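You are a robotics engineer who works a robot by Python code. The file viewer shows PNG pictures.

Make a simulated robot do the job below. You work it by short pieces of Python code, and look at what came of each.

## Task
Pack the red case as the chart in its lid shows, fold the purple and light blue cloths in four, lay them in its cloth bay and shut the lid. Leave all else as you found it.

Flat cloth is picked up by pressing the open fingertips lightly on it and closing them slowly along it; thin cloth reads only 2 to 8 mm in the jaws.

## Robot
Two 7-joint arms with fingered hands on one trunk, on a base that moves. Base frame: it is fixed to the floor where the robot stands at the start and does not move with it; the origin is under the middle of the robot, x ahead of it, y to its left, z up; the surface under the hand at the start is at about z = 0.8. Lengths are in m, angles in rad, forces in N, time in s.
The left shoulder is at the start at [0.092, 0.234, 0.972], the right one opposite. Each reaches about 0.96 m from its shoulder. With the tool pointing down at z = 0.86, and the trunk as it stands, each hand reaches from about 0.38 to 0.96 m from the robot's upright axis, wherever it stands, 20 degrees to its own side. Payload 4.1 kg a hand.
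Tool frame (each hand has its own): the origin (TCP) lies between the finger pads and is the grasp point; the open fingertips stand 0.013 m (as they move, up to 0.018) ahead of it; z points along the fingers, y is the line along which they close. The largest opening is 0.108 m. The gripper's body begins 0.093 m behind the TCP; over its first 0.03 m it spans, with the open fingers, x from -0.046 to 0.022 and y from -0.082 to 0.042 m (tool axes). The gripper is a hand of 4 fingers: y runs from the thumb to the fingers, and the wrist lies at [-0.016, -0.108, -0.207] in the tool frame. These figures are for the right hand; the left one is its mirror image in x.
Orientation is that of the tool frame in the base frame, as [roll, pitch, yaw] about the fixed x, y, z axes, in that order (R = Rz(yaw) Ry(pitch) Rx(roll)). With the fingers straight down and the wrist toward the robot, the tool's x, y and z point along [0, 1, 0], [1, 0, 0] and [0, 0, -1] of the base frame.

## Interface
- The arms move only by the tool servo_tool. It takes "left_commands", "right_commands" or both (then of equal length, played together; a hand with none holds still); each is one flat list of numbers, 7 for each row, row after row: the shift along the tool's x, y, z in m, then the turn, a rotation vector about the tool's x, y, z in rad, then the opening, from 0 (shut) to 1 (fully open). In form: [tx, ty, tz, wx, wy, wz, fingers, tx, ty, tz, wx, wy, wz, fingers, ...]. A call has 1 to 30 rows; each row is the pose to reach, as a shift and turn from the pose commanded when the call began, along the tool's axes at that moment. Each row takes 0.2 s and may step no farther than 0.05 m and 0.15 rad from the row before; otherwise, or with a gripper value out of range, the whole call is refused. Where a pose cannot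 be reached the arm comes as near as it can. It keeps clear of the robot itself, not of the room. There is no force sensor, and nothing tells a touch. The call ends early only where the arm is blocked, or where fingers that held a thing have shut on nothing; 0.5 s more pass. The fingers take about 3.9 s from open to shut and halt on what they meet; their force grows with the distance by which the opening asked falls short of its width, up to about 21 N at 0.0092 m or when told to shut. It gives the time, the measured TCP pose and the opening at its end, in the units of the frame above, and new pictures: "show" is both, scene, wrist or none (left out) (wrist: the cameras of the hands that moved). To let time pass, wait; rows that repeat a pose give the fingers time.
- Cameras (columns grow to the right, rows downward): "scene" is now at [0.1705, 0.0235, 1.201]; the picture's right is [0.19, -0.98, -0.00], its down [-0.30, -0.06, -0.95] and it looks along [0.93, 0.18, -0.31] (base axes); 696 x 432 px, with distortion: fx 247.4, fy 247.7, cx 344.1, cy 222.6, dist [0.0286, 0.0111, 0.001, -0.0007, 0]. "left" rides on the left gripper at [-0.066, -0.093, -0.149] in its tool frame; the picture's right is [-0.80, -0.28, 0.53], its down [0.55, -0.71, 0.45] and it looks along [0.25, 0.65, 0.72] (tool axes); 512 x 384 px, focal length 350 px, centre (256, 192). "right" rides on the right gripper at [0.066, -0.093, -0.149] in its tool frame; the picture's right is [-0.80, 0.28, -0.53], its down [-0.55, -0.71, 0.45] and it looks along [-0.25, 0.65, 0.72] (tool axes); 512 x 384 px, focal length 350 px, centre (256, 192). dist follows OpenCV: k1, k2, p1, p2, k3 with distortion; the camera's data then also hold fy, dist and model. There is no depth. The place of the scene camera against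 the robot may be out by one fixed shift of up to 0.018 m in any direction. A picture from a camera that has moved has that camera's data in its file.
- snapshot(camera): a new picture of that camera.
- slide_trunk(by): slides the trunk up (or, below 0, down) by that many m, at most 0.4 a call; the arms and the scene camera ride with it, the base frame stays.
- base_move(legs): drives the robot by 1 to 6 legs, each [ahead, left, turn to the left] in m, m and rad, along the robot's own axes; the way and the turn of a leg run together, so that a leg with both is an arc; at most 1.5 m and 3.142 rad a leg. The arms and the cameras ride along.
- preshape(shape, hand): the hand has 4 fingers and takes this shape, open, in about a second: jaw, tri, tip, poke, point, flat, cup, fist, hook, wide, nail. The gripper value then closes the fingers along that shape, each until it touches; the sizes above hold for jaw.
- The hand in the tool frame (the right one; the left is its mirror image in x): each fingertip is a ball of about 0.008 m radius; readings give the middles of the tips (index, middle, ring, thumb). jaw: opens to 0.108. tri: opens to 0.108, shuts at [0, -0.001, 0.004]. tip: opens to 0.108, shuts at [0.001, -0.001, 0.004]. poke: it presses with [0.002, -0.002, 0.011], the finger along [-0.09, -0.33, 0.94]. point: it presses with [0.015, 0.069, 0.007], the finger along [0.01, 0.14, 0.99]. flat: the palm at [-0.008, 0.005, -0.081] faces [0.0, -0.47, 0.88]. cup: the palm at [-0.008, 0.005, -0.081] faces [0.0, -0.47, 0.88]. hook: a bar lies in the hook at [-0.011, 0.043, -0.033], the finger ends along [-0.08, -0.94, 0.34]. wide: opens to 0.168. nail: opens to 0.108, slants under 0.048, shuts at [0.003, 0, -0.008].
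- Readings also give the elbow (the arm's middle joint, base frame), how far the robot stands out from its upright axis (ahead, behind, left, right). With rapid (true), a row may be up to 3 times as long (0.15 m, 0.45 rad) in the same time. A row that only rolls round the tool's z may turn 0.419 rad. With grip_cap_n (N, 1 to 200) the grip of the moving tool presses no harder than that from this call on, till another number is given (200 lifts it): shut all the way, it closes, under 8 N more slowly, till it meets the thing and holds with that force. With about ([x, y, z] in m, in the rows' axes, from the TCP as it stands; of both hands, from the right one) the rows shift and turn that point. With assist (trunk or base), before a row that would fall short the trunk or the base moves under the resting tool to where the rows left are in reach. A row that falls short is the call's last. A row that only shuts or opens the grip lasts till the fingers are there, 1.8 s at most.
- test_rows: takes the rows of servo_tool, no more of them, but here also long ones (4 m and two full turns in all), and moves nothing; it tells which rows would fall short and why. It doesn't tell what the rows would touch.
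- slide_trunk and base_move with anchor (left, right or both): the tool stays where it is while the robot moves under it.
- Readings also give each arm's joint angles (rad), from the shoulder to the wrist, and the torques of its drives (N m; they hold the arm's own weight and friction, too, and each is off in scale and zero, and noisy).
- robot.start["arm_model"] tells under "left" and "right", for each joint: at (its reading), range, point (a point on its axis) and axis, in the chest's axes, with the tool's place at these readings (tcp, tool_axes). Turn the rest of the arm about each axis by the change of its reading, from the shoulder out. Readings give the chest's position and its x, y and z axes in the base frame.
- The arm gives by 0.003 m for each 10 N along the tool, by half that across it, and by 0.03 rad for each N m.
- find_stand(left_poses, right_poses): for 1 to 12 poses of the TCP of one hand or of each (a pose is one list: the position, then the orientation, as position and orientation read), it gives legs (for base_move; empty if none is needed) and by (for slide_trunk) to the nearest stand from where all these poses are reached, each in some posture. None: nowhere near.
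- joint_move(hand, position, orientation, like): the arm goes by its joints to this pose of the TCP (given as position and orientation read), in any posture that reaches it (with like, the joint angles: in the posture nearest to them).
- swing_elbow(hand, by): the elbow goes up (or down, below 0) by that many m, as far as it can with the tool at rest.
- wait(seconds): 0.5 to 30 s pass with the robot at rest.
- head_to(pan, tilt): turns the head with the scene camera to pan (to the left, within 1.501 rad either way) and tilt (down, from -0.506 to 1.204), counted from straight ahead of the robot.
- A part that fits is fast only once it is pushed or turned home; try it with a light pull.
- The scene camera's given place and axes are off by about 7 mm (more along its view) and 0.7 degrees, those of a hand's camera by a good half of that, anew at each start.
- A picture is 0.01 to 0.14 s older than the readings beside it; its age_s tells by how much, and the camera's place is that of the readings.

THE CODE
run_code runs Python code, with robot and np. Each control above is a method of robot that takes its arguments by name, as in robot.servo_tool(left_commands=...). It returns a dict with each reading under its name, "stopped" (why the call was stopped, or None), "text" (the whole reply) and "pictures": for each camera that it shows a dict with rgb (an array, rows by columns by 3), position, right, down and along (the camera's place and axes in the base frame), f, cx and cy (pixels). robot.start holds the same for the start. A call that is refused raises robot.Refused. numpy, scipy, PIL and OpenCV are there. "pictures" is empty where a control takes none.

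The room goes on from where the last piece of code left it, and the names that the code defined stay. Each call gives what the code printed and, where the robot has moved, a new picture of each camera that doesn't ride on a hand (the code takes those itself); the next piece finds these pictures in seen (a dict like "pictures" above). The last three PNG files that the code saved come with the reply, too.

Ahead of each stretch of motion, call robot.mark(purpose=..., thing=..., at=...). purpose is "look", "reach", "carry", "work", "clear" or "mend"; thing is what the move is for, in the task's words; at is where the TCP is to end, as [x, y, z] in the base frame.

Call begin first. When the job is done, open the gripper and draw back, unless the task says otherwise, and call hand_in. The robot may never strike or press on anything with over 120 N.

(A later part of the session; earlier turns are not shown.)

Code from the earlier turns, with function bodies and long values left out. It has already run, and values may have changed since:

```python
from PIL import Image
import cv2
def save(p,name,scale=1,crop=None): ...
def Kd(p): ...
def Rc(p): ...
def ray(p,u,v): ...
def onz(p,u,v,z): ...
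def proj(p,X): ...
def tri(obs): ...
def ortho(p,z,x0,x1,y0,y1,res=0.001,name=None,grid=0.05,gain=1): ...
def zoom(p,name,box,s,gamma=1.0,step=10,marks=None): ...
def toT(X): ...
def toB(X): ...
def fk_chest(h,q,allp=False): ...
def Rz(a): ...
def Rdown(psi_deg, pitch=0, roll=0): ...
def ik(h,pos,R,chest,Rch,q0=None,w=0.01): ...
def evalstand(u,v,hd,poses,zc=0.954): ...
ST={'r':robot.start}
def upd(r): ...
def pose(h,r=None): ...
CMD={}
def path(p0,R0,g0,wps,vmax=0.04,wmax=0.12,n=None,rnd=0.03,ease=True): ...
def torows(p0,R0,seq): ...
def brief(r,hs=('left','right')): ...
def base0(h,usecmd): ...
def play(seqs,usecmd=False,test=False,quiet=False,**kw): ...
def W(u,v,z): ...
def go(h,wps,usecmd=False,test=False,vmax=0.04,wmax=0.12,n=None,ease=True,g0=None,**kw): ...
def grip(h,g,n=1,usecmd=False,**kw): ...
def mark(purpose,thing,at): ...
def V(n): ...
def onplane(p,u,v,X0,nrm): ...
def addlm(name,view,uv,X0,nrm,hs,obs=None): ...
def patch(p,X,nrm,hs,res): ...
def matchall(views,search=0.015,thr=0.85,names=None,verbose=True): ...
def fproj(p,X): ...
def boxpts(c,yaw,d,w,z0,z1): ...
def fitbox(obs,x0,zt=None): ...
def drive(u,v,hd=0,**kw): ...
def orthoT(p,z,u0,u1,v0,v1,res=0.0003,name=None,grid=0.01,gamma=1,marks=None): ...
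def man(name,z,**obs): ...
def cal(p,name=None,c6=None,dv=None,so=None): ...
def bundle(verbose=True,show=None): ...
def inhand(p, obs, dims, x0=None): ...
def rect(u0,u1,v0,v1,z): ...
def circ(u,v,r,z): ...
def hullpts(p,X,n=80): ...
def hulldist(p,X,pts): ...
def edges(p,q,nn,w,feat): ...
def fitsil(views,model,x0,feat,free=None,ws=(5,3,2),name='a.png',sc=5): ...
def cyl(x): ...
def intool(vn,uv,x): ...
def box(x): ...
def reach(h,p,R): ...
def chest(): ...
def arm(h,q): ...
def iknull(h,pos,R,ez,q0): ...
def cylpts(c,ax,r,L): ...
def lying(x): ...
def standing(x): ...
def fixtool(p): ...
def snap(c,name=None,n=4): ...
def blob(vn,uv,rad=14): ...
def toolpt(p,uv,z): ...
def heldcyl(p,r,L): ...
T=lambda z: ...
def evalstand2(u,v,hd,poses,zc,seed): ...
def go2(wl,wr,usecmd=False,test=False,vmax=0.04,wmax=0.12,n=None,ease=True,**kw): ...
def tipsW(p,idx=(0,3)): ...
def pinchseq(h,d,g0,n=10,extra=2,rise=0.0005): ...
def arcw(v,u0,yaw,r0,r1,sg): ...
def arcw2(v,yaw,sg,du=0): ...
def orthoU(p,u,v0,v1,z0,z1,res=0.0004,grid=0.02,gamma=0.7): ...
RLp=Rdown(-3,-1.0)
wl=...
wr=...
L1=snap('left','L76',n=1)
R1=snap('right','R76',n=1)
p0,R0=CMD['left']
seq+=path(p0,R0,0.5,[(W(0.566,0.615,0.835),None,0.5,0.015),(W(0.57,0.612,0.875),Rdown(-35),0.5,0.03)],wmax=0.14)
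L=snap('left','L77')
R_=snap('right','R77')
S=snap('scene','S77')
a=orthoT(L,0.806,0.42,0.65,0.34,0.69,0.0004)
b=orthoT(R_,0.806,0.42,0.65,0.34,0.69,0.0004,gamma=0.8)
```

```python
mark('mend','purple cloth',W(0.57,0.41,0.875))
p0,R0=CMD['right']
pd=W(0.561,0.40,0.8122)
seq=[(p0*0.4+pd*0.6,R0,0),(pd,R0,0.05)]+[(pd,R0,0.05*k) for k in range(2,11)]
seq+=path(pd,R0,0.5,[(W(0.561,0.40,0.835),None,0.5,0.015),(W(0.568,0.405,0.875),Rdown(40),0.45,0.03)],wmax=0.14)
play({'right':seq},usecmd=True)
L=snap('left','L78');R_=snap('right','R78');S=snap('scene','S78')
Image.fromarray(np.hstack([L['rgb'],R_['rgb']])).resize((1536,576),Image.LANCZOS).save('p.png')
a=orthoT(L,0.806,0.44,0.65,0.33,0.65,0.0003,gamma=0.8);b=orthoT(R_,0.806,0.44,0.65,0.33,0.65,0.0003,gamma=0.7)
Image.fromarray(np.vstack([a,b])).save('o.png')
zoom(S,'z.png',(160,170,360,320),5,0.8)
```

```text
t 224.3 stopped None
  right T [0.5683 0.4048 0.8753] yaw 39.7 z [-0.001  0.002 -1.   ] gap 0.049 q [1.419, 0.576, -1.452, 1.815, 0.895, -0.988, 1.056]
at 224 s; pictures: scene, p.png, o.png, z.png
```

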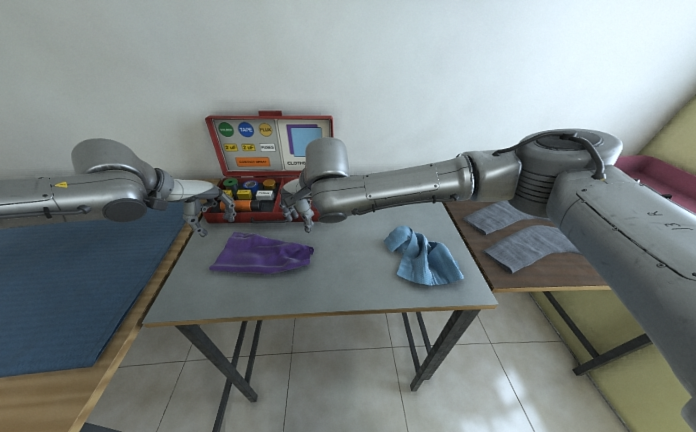

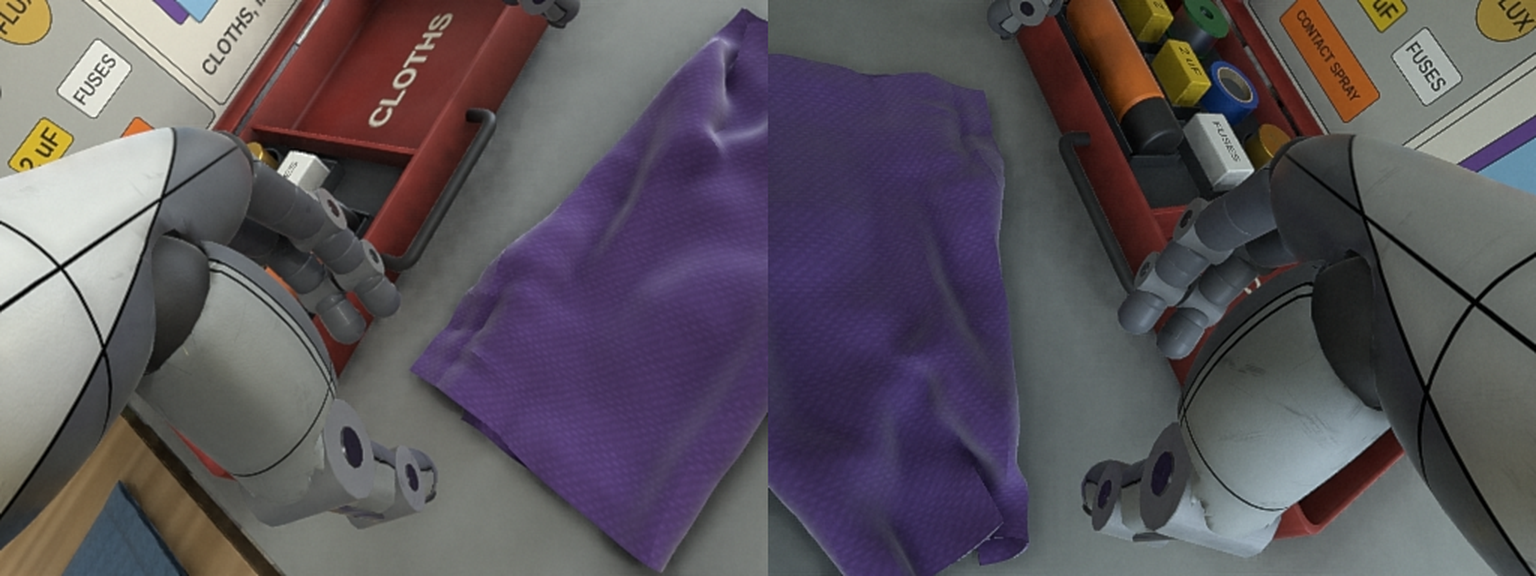

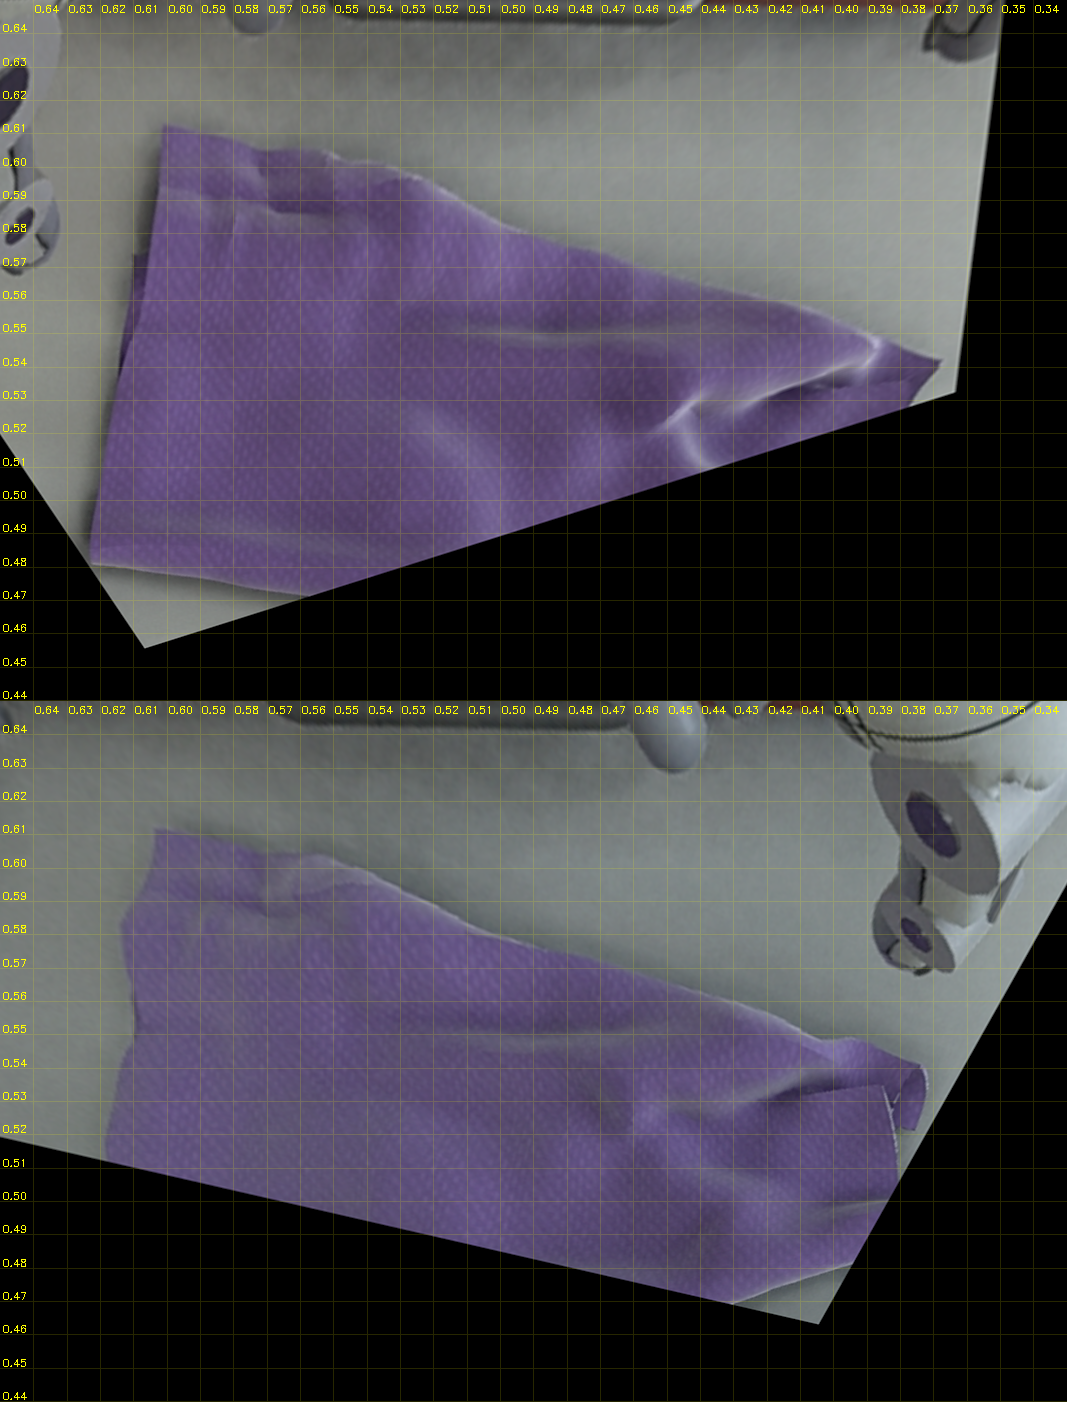

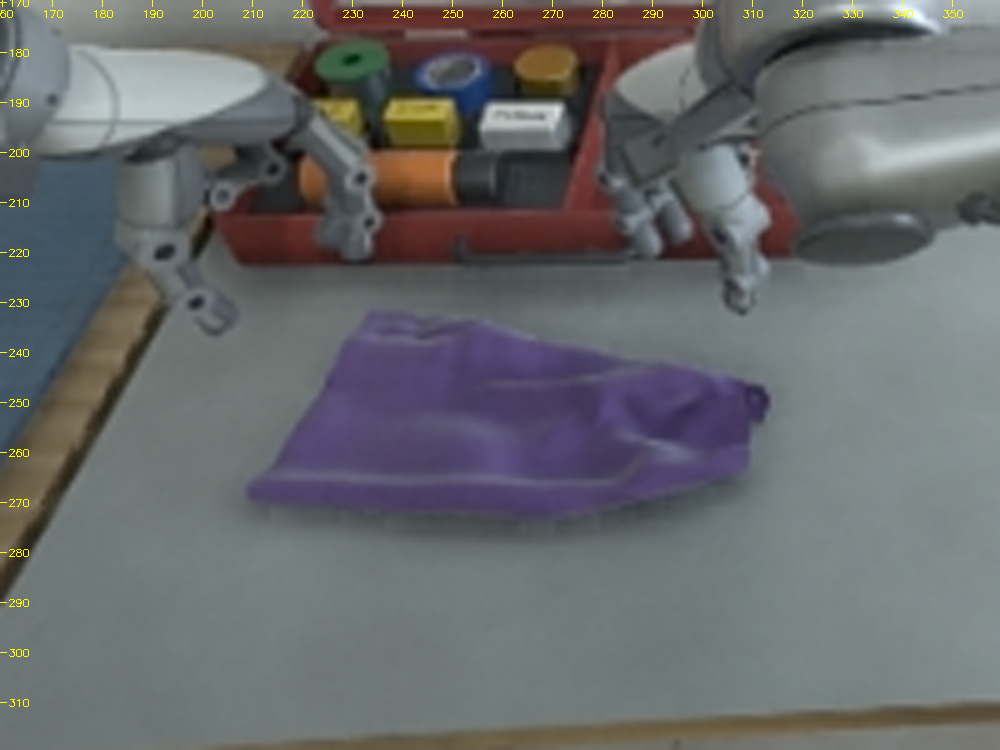

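```python
R_=snap('right','R78',n=8);L=snap('left','L78',n=8);S=snap('scene','S78',n=8)
zoom(R_,'r.png',(0,200,200,384),6,0.55)
zoom(L,'l.png',(390,0,512,150),7,0.7)
zoom(S,'z.png',(255,225,325,285),14,0.7,step=5)
```

```text
at 224 s; pictures: r.png, l.png, z.png
```

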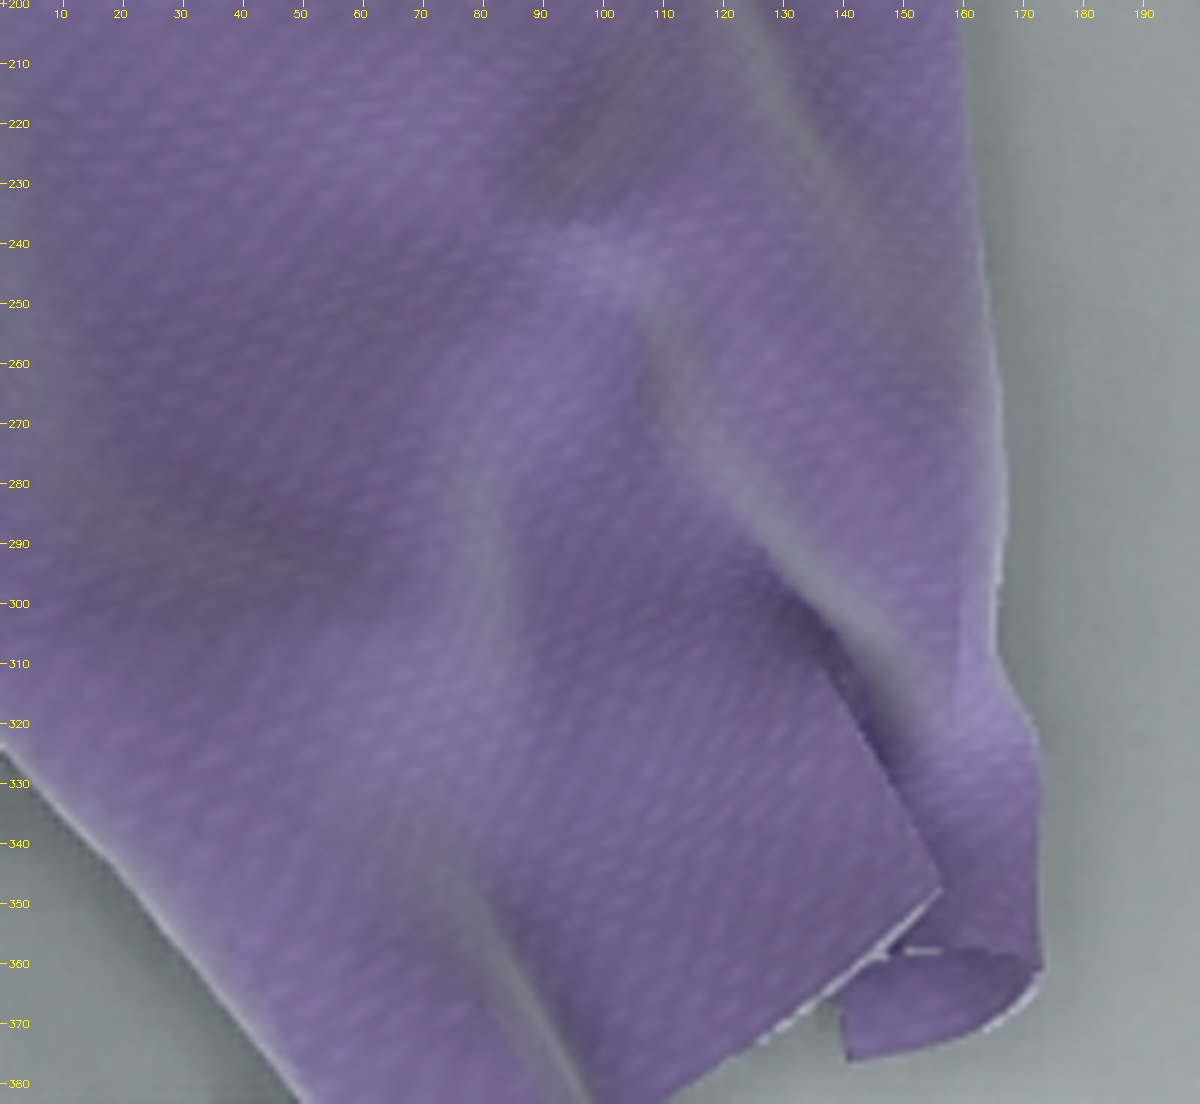

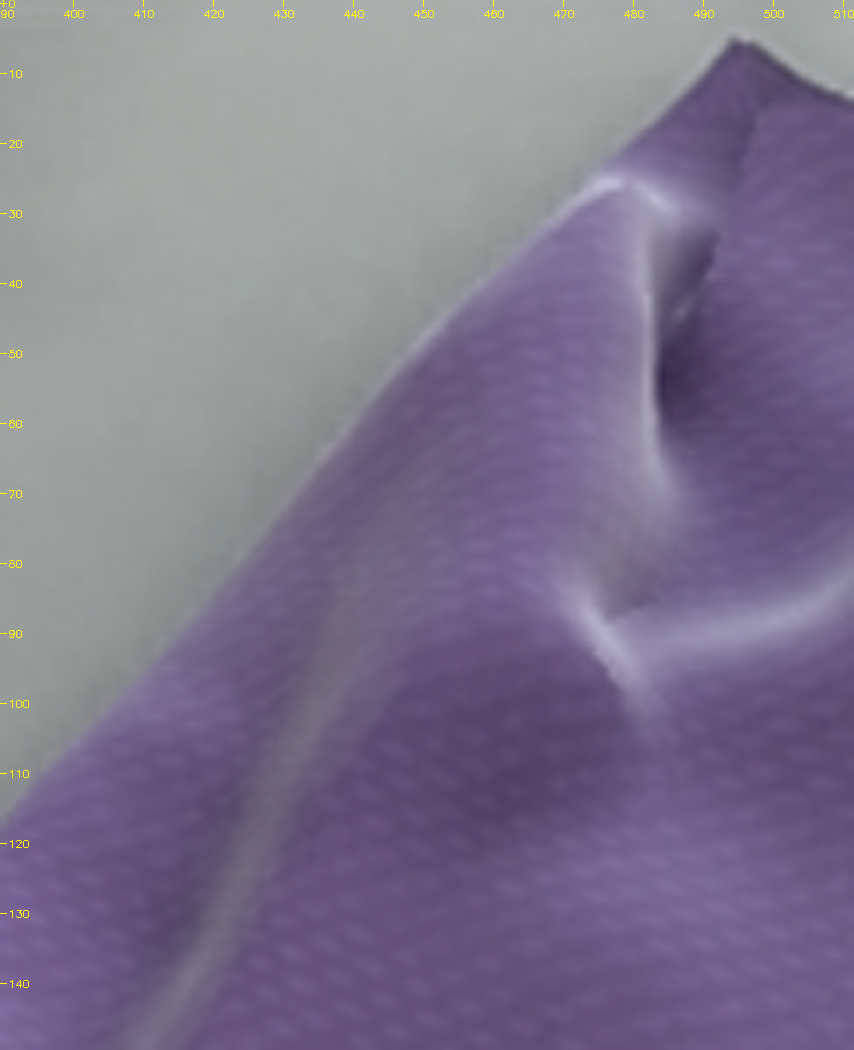

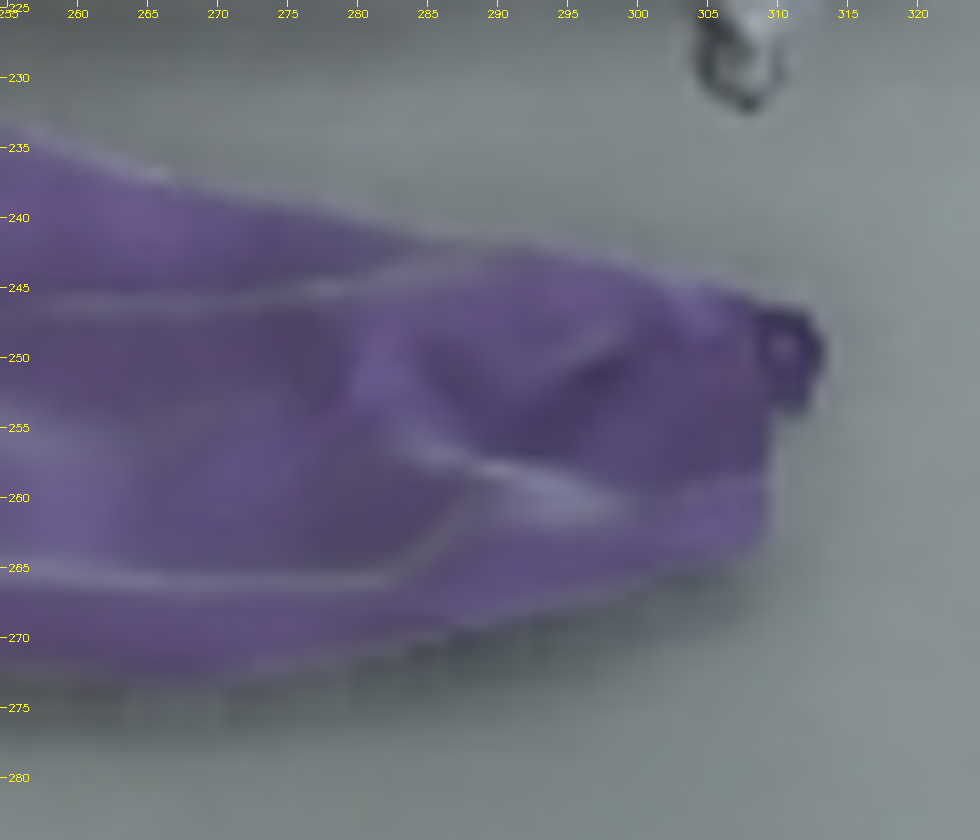

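```python
RLs=Rdown(-96,1.0)
pc=W(0.591,0.566,0.8115)
wl=[(W(0.591,0.566,0.835),RLs,0.42,0.025),(pc,RLs,0.42,0.009)]
go('left',wl,usecmd=True,test=True,wmax=0.14)
for y in (-90,-60,-30):
    for z in (1.12,1.16): print(y,z,end=' ');reach('left',W(0.52,0.56,z),Rdown(y))
for ro in (50,70,85): print(ro,end=' ');reach('right',W(0.51,0.42,0.93),Rdown(0,0,ro))
print(robot.start['arm_model']['right'])
```

```text
12 rows: every row is in reach
left fingertips at the last pose, as now bent (base frame): [[0.749, 0.241, 0.808], [0.765, 0.232, 0.807], [0.802, 0.26, 0.871], [0.795, 0.295, 0.807]]
-90 1.12 every row is in reach
-90 1.16 every row is in reach
-60 1.12 every row is in reach
-60 1.16 every row is in reach
-30 1.12 every row is in reach
-30 1.16 every row is in reach
50 every row is in reach
70 every row is in reach
85 every row is in reach
{'at': [2.056, 1.1877, -1.15419, 1.63276, -1.49208, 1.69053, -2.215], 'range': [[-1.15192, 2.96706], [-0.40143, 2.56563], [-2.56563, 2.56563], [0.03491, 2.51327], [-2.86234, 2.86234], [-2.00713, 2.00713], [-3.00197, 3.00197]], 'point': [[0.0664, -0.1662, 0.0005], [0.0856, -0.2304, 0.031], [0.1495, -0.3055, 0.0898], [0.3124, -0.4571, 0.2425], [0.3732, -0.3923, 0.3078], [0.4218, -0.175, 0.3788], [0.4552, -0.175, 0.3351]], 'axis': [[-0.0011, -0.9555, 0.295], [0.4696, -0.2609, -0.8435], [0.5564, -0.6543, 0.5122], [-0.7068, -0.0486, 0.7057], [0.4015, 0.7938, 0.4568], [-0.6362, 0.6006, -0.4844], [0.6062, 0.0006, -0.7953]], 'slides': [False, False, False, False, False, False, False], 'tcp': [0.5312, -0.1587, 0.1725], 'tool_axes': [[-0.0004, 1.0, 0.0005], [1.0, 0.0004, 0.0055], [0.0055, 0.0005, -1.0]]}
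at 224 s; pictures: scene
```

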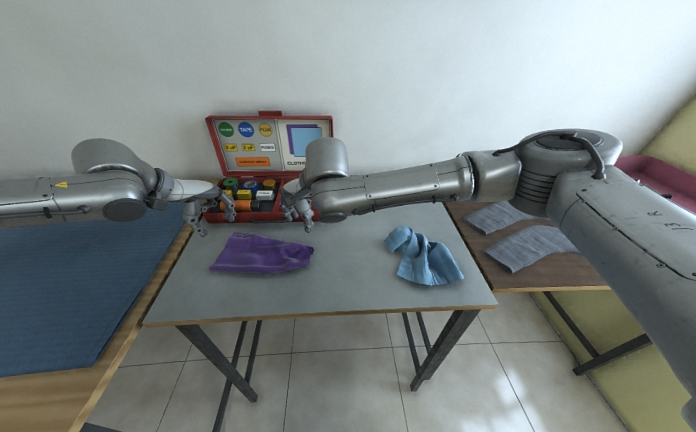

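```python
mark('mend','purple cloth',pc)
wr=[(W(0.54,0.37,0.92),Rdown(25,0,20),0.42),(W(0.50,0.34,0.96),Rdown(0,0,60),0.4)]
go2(wl,wr,usecmd=True,test=True,wmax=0.13)
go2(wl,wr,usecmd=True,wmax=0.13)
L1=snap('left','L79',n=1)
play({'left':pinchseq('left',[0,0,0],0.42,9,2)},usecmd=True,grip_cap_n=11)
L=snap('left','L80',n=1);R_=snap('right','R80',n=1)
Image.fromarray(np.vstack([np.hstack([L1['rgb'],L['rgb']]),np.hstack([R_['rgb'],R_['rgb']*0])])).resize((1536,1152),Image.LANCZOS).save('p.png')
print(toT(ST['r']['right_elbow']),toT(ST['r']['left_elbow']))
```

```text
13 rows: every row is in reach
left fingertips at the last pose, as now bent (base frame): [[0.749, 0.241, 0.808], [0.765, 0.232, 0.807], [0.802, 0.26, 0.871], [0.795, 0.295, 0.807]]
right fingertips at the last pose, as now bent (base frame): [[0.628, 0.092, 0.965], [0.624, 0.084, 0.95], [0.562, 0.042, 0.966], [0.567, 0.113, 0.956]]
t 227.5 stopped None
  left T [0.5914 0.5659 0.8134] yaw -95.8 z [-0.007 -0.015 -1.   ] gap 0.0465 q [1.175, 0.998, -1.197, 1.405, 2.115, -1.155, -1.213]
  right T [0.4997 0.3383 0.9602] yaw 0.1 z [-0.003  0.868 -0.497] gap 0.0434 q [0.737, 0.792, -0.927, 2.26, 0.414, -0.841, 1.984]
t 230.5 stopped None
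  left T [0.5914 0.5658 0.8127] yaw -95.8 z [-0.009 -0.02  -1.   ] gap 0.0074 q [1.173, 0.997, -1.196, 1.401, 2.121, -1.157, -1.218]
[ 0.2595 -0.1467  0.946 ] [0.3051 0.7964 1.101 ]
at 230 s; pictures: scene, p.png
```

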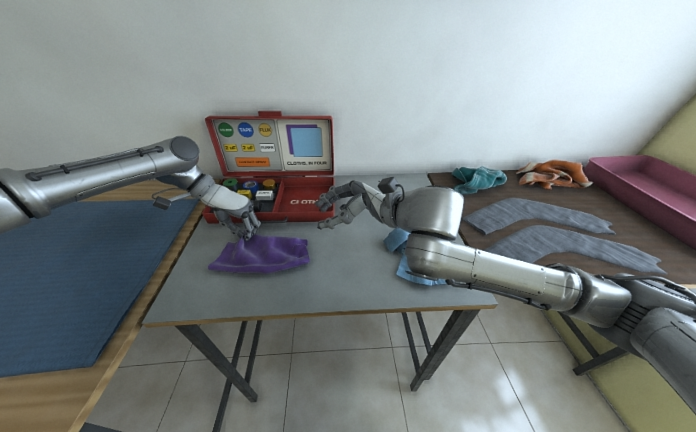

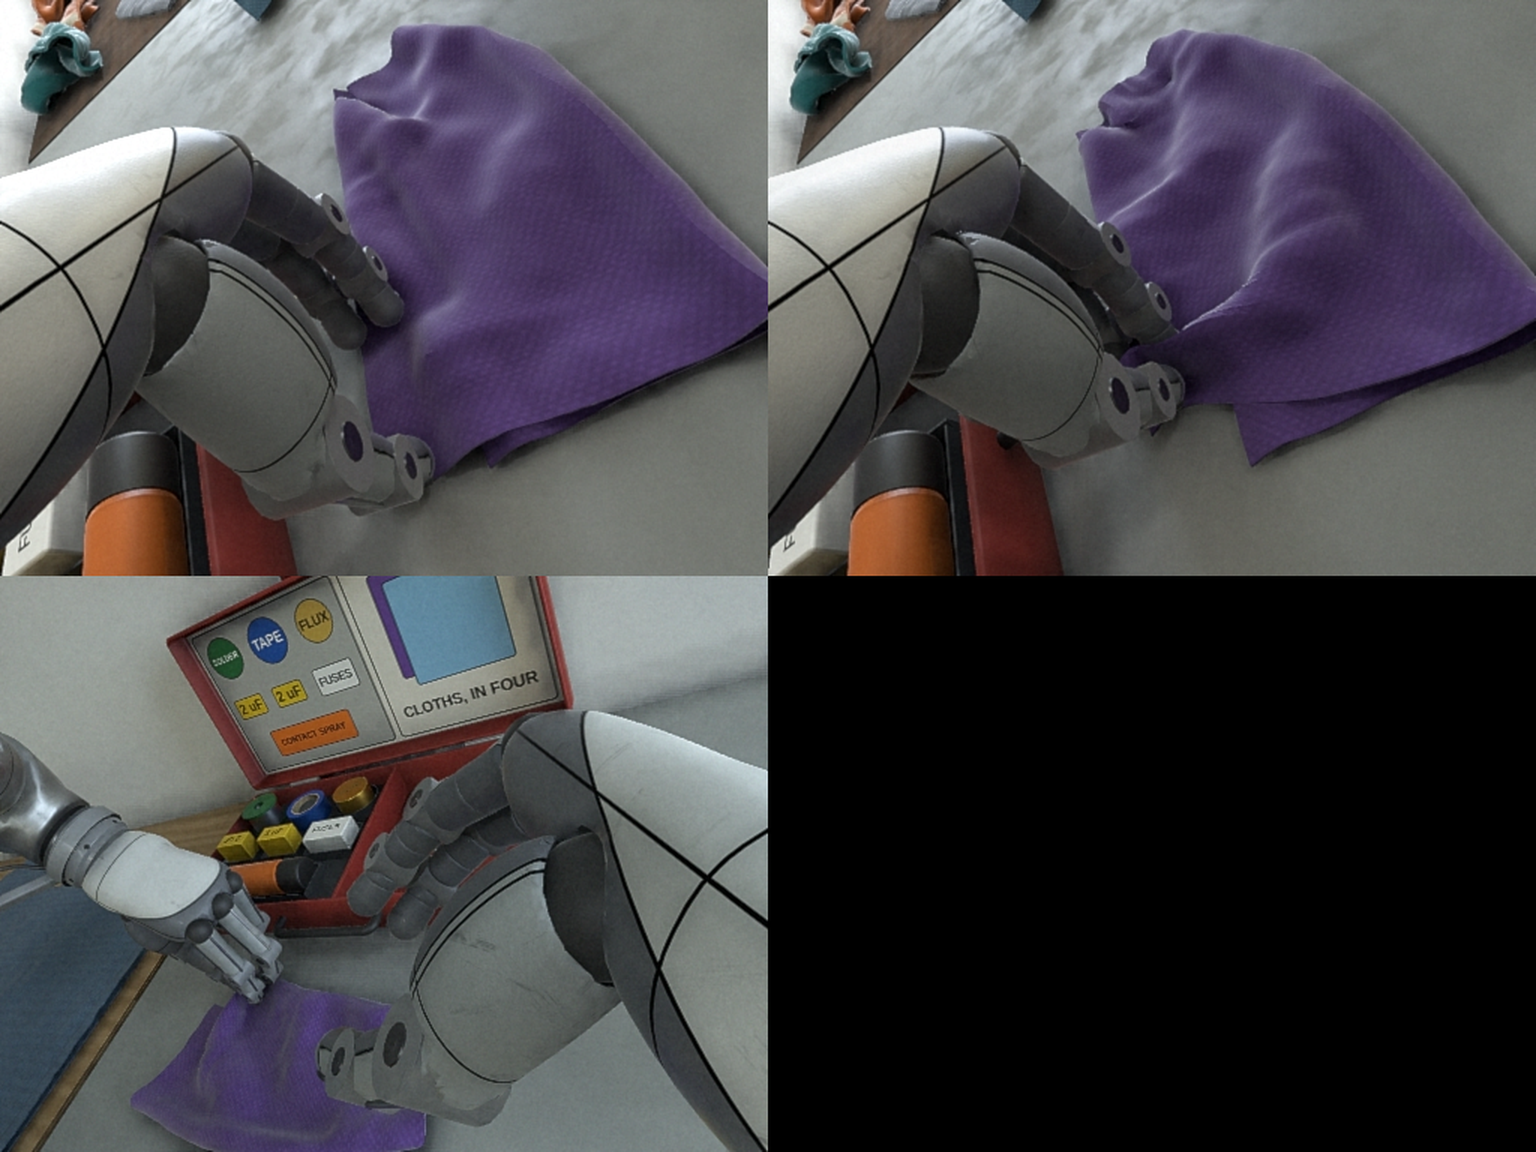

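```python
mark('mend','purple cloth',W(0.51,0.55,1.14))
go('left',[(W(0.59,0.566,0.83),None,0,0.01),(W(0.55,0.56,0.92),Rdown(-92),0,0.03),(W(0.51,0.55,1.14),Rdown(-80),0,0.035)],usecmd=True,grip_cap_n=8)
L=snap('left','L81');R_=snap('right','R81');S=snap('scene','S81')
Image.fromarray(np.hstack([L['rgb'],R_['rgb']])).resize((1536,576),Image.LANCZOS).save('p.png')
zoom(S,'z.png',(140,80,340,300),5,0.8)
```

```text
t 234.3 stopped None
  left T [0.512  0.5496 1.1393] yaw -79.8 z [-0.003  0.003 -1.   ] gap 0.0047 q [1.618, 1.349, -1.089, 1.798, 2.255, -1.285, -0.522]
at 236 s; pictures: scene, p.png, z.png
```

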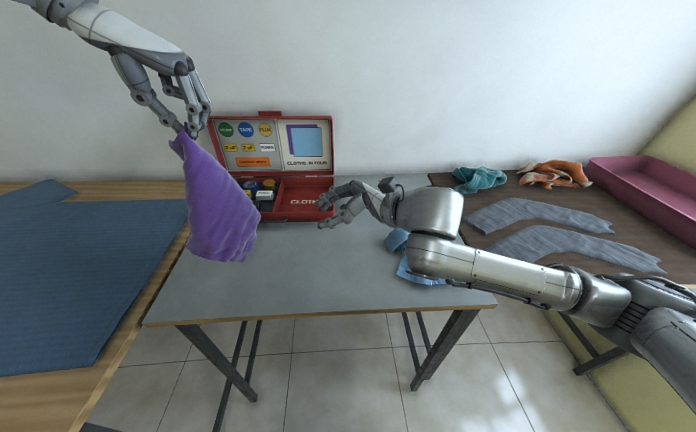

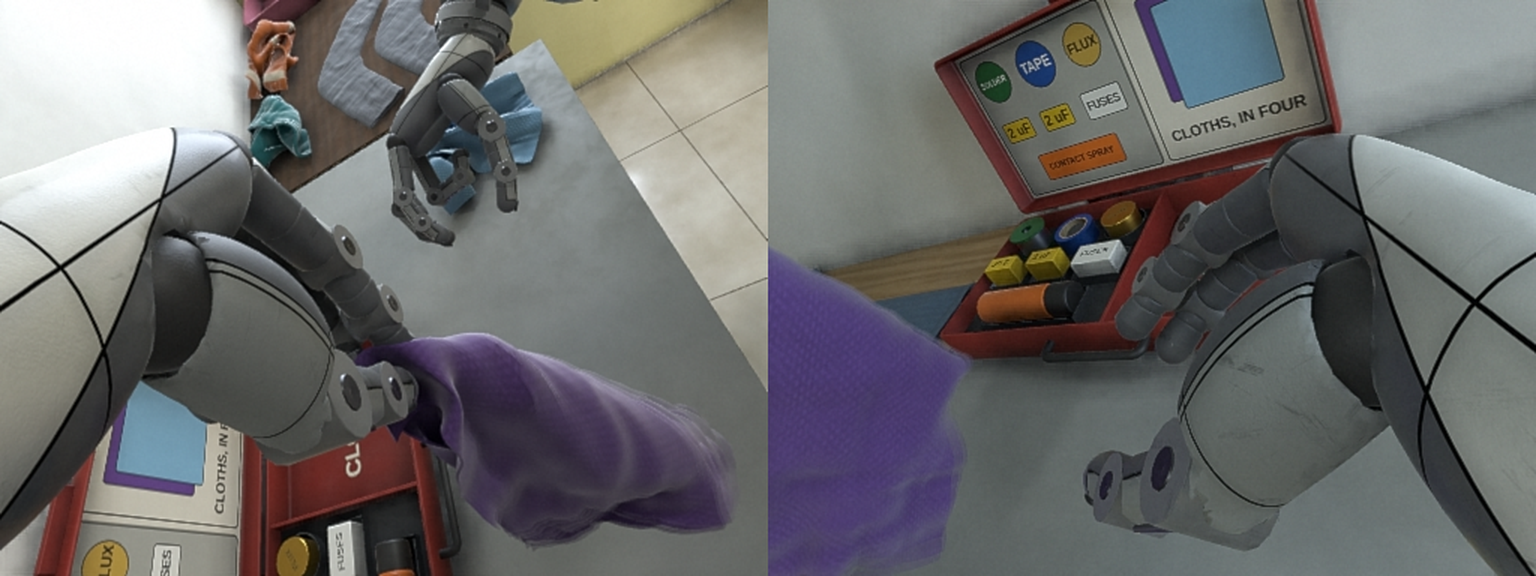

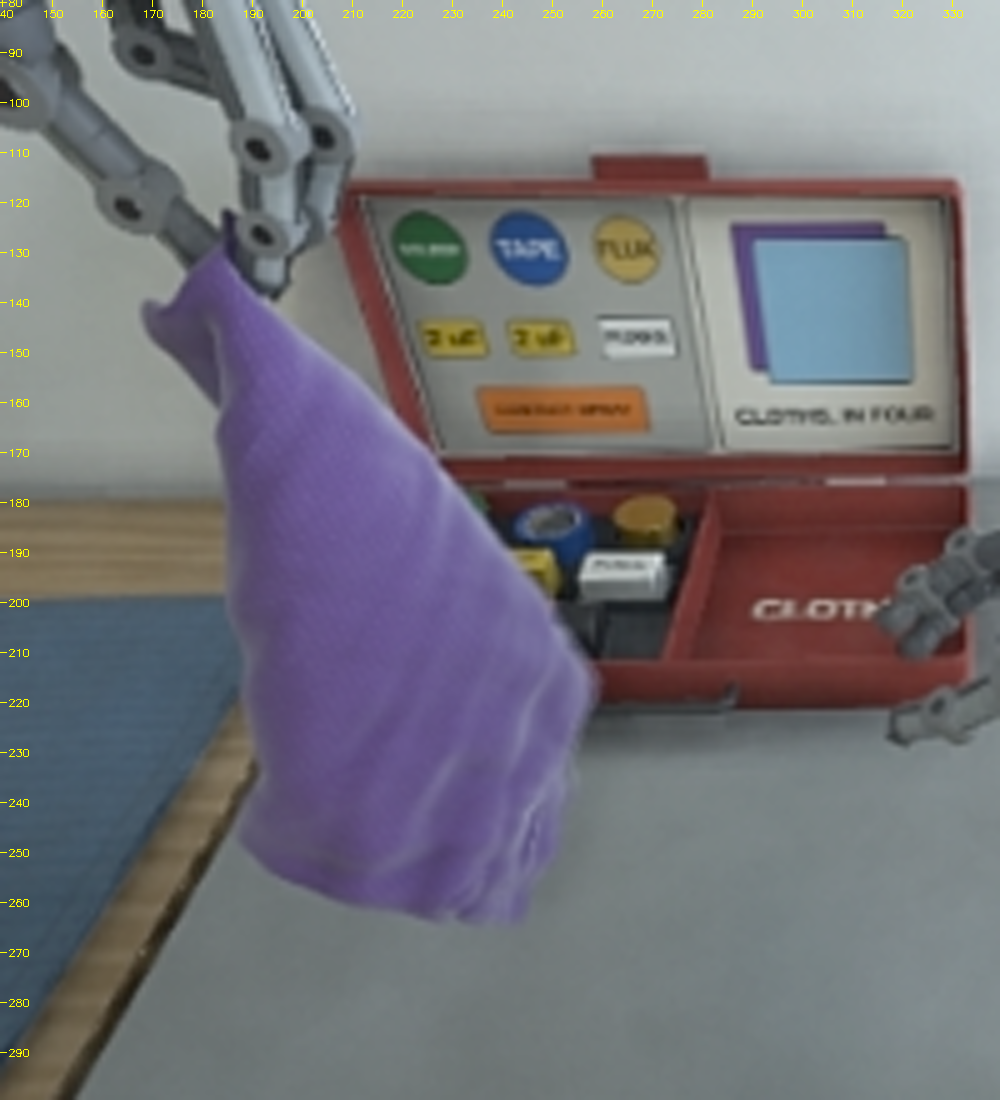

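```python
L=snap('left','L82',n=1);R_=snap('right','R82',n=1);S=snap('scene','S82',n=4)
zoom(L,'l.png',(220,190,512,384),4,0.7)
zoom(R_,'r.png',(0,140,220,384),4.5,0.7)
zoom(S,'z.png',(150,110,280,280),7,0.7)
print(ST['r']['time_s'])
for px in [(258,215),(188,250),(245,263),(168,141)]:
    o=S['position'];d=ray(S,*px);oT=toT(o);dT=toT(o+d)-oT
    print(px,[np.round(oT+dT*(u-oT[0])/dT[0],3) for u in (0.46,0.51,0.56)])
```

```text
234.3
(258, 215) [array([0.46 , 0.456, 0.994]), array([0.51 , 0.476, 0.951]), array([0.56 , 0.496, 0.908])]
(188, 250) [array([0.46 , 0.624, 0.9  ]), array([0.51 , 0.667, 0.845]), array([0.56 , 0.71 , 0.789])]
(245, 263) [array([0.46 , 0.519, 0.848]), array([0.51 , 0.548, 0.786]), array([0.56 , 0.576, 0.723])]
(168, 141) [array([0.46 , 0.551, 1.143]), array([0.51 , 0.584, 1.12 ]), array([0.56 , 0.617, 1.098])]
at 237 s; pictures: l.png, r.png, z.png
```

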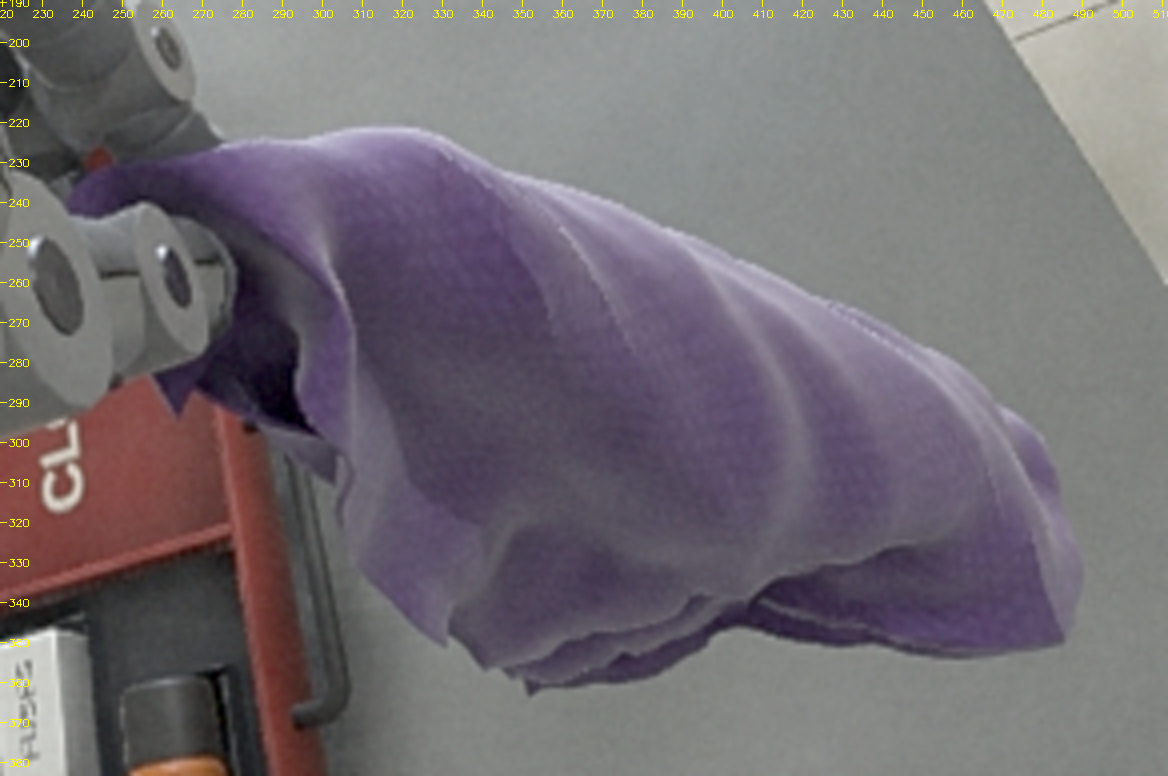

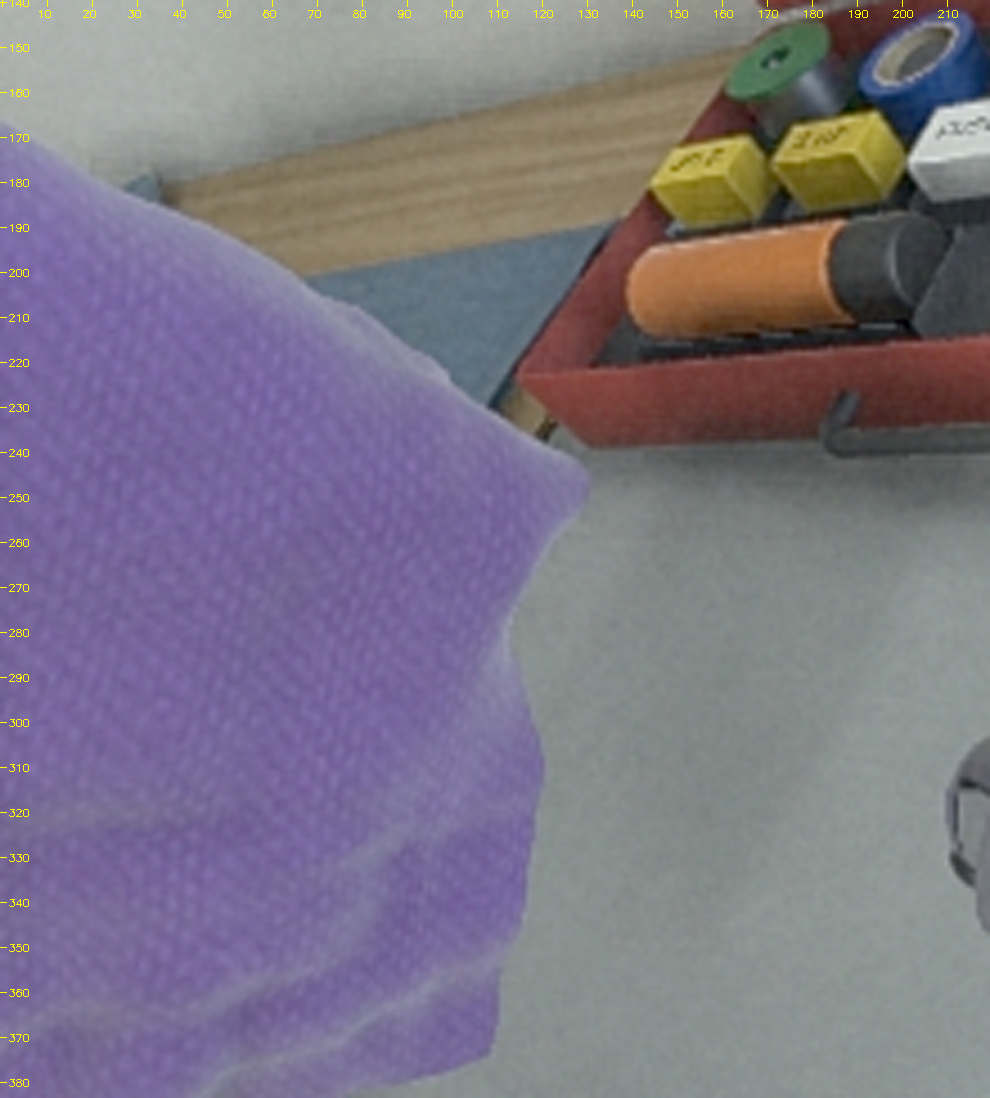

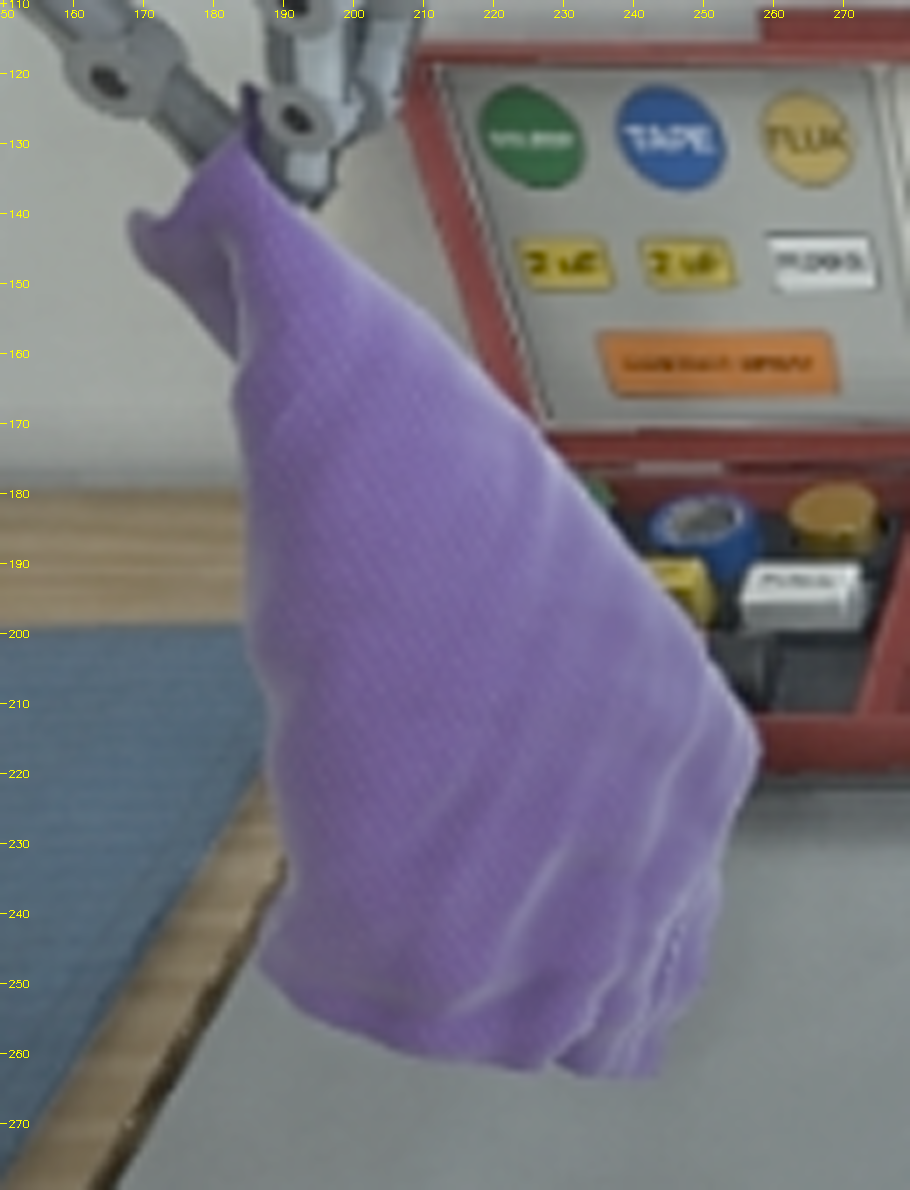

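```python
def T3(*obs):
    X,e=tri(list(obs));print(np.round(toT(X),4),e,'dist to left tcp %.3f'%np.linalg.norm(X-pose('left')[0]));return X
X1=T3((S,257.5,216),(R_,130,247))
X2=T3((S,243.5,263),(R_,108,373))
print(proj(L,X1),proj(L,X2))
for px in [(485,349),(352,362),(331,350),(342,356),(264,293)]:
    print(px,'left px -> scene track',[ (round(z,2),np.round(proj(S,onz(L,*px,z))[0]),np.round(toT(onz(L,*px,z))[:2],3)) for z in (0.98,0.94,0.90,0.86)])
```

```text
[0.5414 0.4906 0.9229] [array([-0.2, -0.7]), array([0.7, 1.9])] dist to left tcp 0.226
[0.4586 0.5215 0.8529] [array([-0.4, -0.7]), array([0.9, 1.9])] dist to left tcp 0.293
[[329.3773 275.8288]] [[427.4456 294.1274]]
(485, 349) left px -> scene track [(0.98, array([176., 233.]), array([0.431, 0.601])), (0.94, array([188., 248.]), array([0.431, 0.596])), (0.9, array([198., 260.]), array([0.43 , 0.592])), (0.86, array([208., 272.]), array([0.43 , 0.587]))]
(352, 362) left px -> scene track [(0.98, array([203., 201.]), array([0.526, 0.588])), (0.94, array([214., 212.]), array([0.538, 0.582])), (0.9, array([225., 221.]), array([0.55 , 0.576])), (0.86, array([234., 229.]), array([0.562, 0.569]))]
(331, 350) left px -> scene track [(0.98, array([211., 197.]), array([0.541, 0.575])), (0.94, array([223., 207.]), array([0.555, 0.567])), (0.9, array([234., 216.]), array([0.569, 0.559])), (0.86, array([243., 223.]), array([0.583, 0.552]))]
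(342, 356) left px -> scene track [(0.98, array([207., 199.]), array([0.533, 0.582])), (0.94, array([219., 209.]), array([0.546, 0.575])), (0.9, array([229., 218.]), array([0.559, 0.568])), (0.86, array([238., 226.]), array([0.572, 0.561]))]
(264, 293) left px -> scene track [(0.98, array([249., 182.]), array([0.596, 0.507])), (0.94, array([262., 190.]), array([0.617, 0.49 ])), (0.9, array([273., 198.]), array([0.638, 0.473])), (0.86, array([283., 204.]), array([0.66 , 0.457]))]
at 237 s; pictures: none, as the robot has not moved
```

```python
print(toT(S['position']))
for y,pi,ro in [(70,0,0),(90,0,0),(110,0,0),(70,-15,0),(90,-15,0),(110,-15,0),(110,-30,0),(-130,0,0),(-150,0,0),(-150,-20,0),(-170,-25,0)]:
    for p in [(0.50,0.50,1.16)]:
        print(y,pi,ro,p,end=' ')
        p0,R0=pose('left')
        ys=np.linspace(-80,y,9)[1:]
        rows=[(W(*p),Rdown(a,pi*(k+1)/8,ro*(k+1)/8),0) for k,a in enumerate(ys)]
        r=robot.test_rows(left_commands=torows(p0,R0,rows));print(r['text'].split('\n')[0][:200])
```

```text
[0.0914 0.3062 1.31  ]
70 0 0 (0.5, 0.5, 1.16) every row is in reach
90 0 0 (0.5, 0.5, 1.16) every row is in reach
110 0 0 (0.5, 0.5, 1.16) left hand would fall short: row 8 (row 8: joint 6, 7 at its end (1 is at the shoulder); short by 0.002 m and 0.454 rad; another posture of the arm reaches the last pose; with assist the robot looks fo
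70 -15 0 (0.5, 0.5, 1.16) every row is in reach
90 -15 0 (0.5, 0.5, 1.16) every row is in reach
110 -15 0 (0.5, 0.5, 1.16) left hand would fall short: row 8 (row 8: joint 6, 7 at its end (1 is at the shoulder); short by 0.002 m and 0.192 rad; another posture of the arm reaches the last pose; with assist the robot looks fo
110 -30 0 (0.5, 0.5, 1.16) left hand would fall short: row 8 (row 8: joint 6, 7 at its end (1 is at the shoulder); short by 0.001 m and 0.07 rad; another posture of the arm reaches the last pose; with assist the robot looks for
-130 0 0 (0.5, 0.5, 1.16) every row is in reach
-150 0 0 (0.5, 0.5, 1.16) every row is in reach
-150 -20 0 (0.5, 0.5, 1.16) every row is in reach
-170 -25 0 (0.5, 0.5, 1.16) every row is in reach
at 237 s; pictures: scene
```

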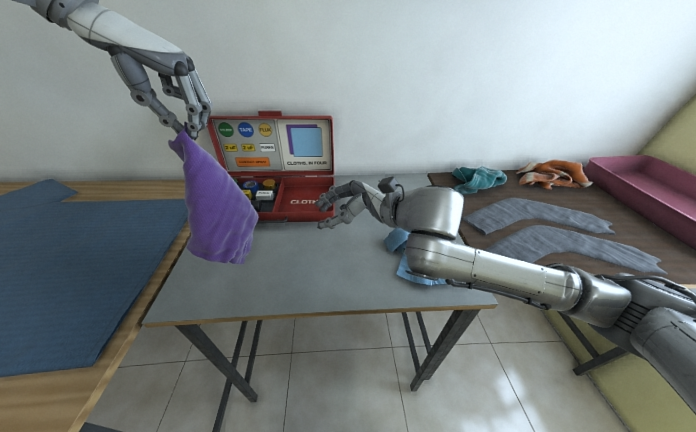

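```python
mark('mend','purple cloth',W(0.50,0.52,1.19))
wl=[(W(0.506,0.535,1.165),Rdown(5),0),(W(0.50,0.52,1.19),Rdown(88),0)]
r=go('left',wl,usecmd=True,test=True,wmax=0.22)
if 'every row' in r['text']:
    go('left',wl,usecmd=True,wmax=0.22,rapid=True)
    L=snap('left','L83',n=1);R_=snap('right','R83',n=1);S=snap('scene','S83',n=1)
    Image.fromarray(np.hstack([L['rgb'],R_['rgb']])).resize((1536,576),Image.LANCZOS).save('p.png')
    zoom(S,'z.png',(150,80,330,280),5,0.7)
```

```text
15 rows: every row is in reach
left fingertips at the last pose, as now bent (base frame): [[0.685, 0.265, 1.186], [0.667, 0.272, 1.187], [0.648, 0.27, 1.261], [0.672, 0.255, 1.188]]
t 241.1 stopped None
  left T [0.5013 0.5193 1.1896] yaw 88.0 z [-0.005 -0.001 -1.   ] gap 0.0047 q [2.464, 0.867, -2.054, 1.81, 2.094, -1.775, 2.55]
at 241 s; pictures: scene, p.png, z.png
```

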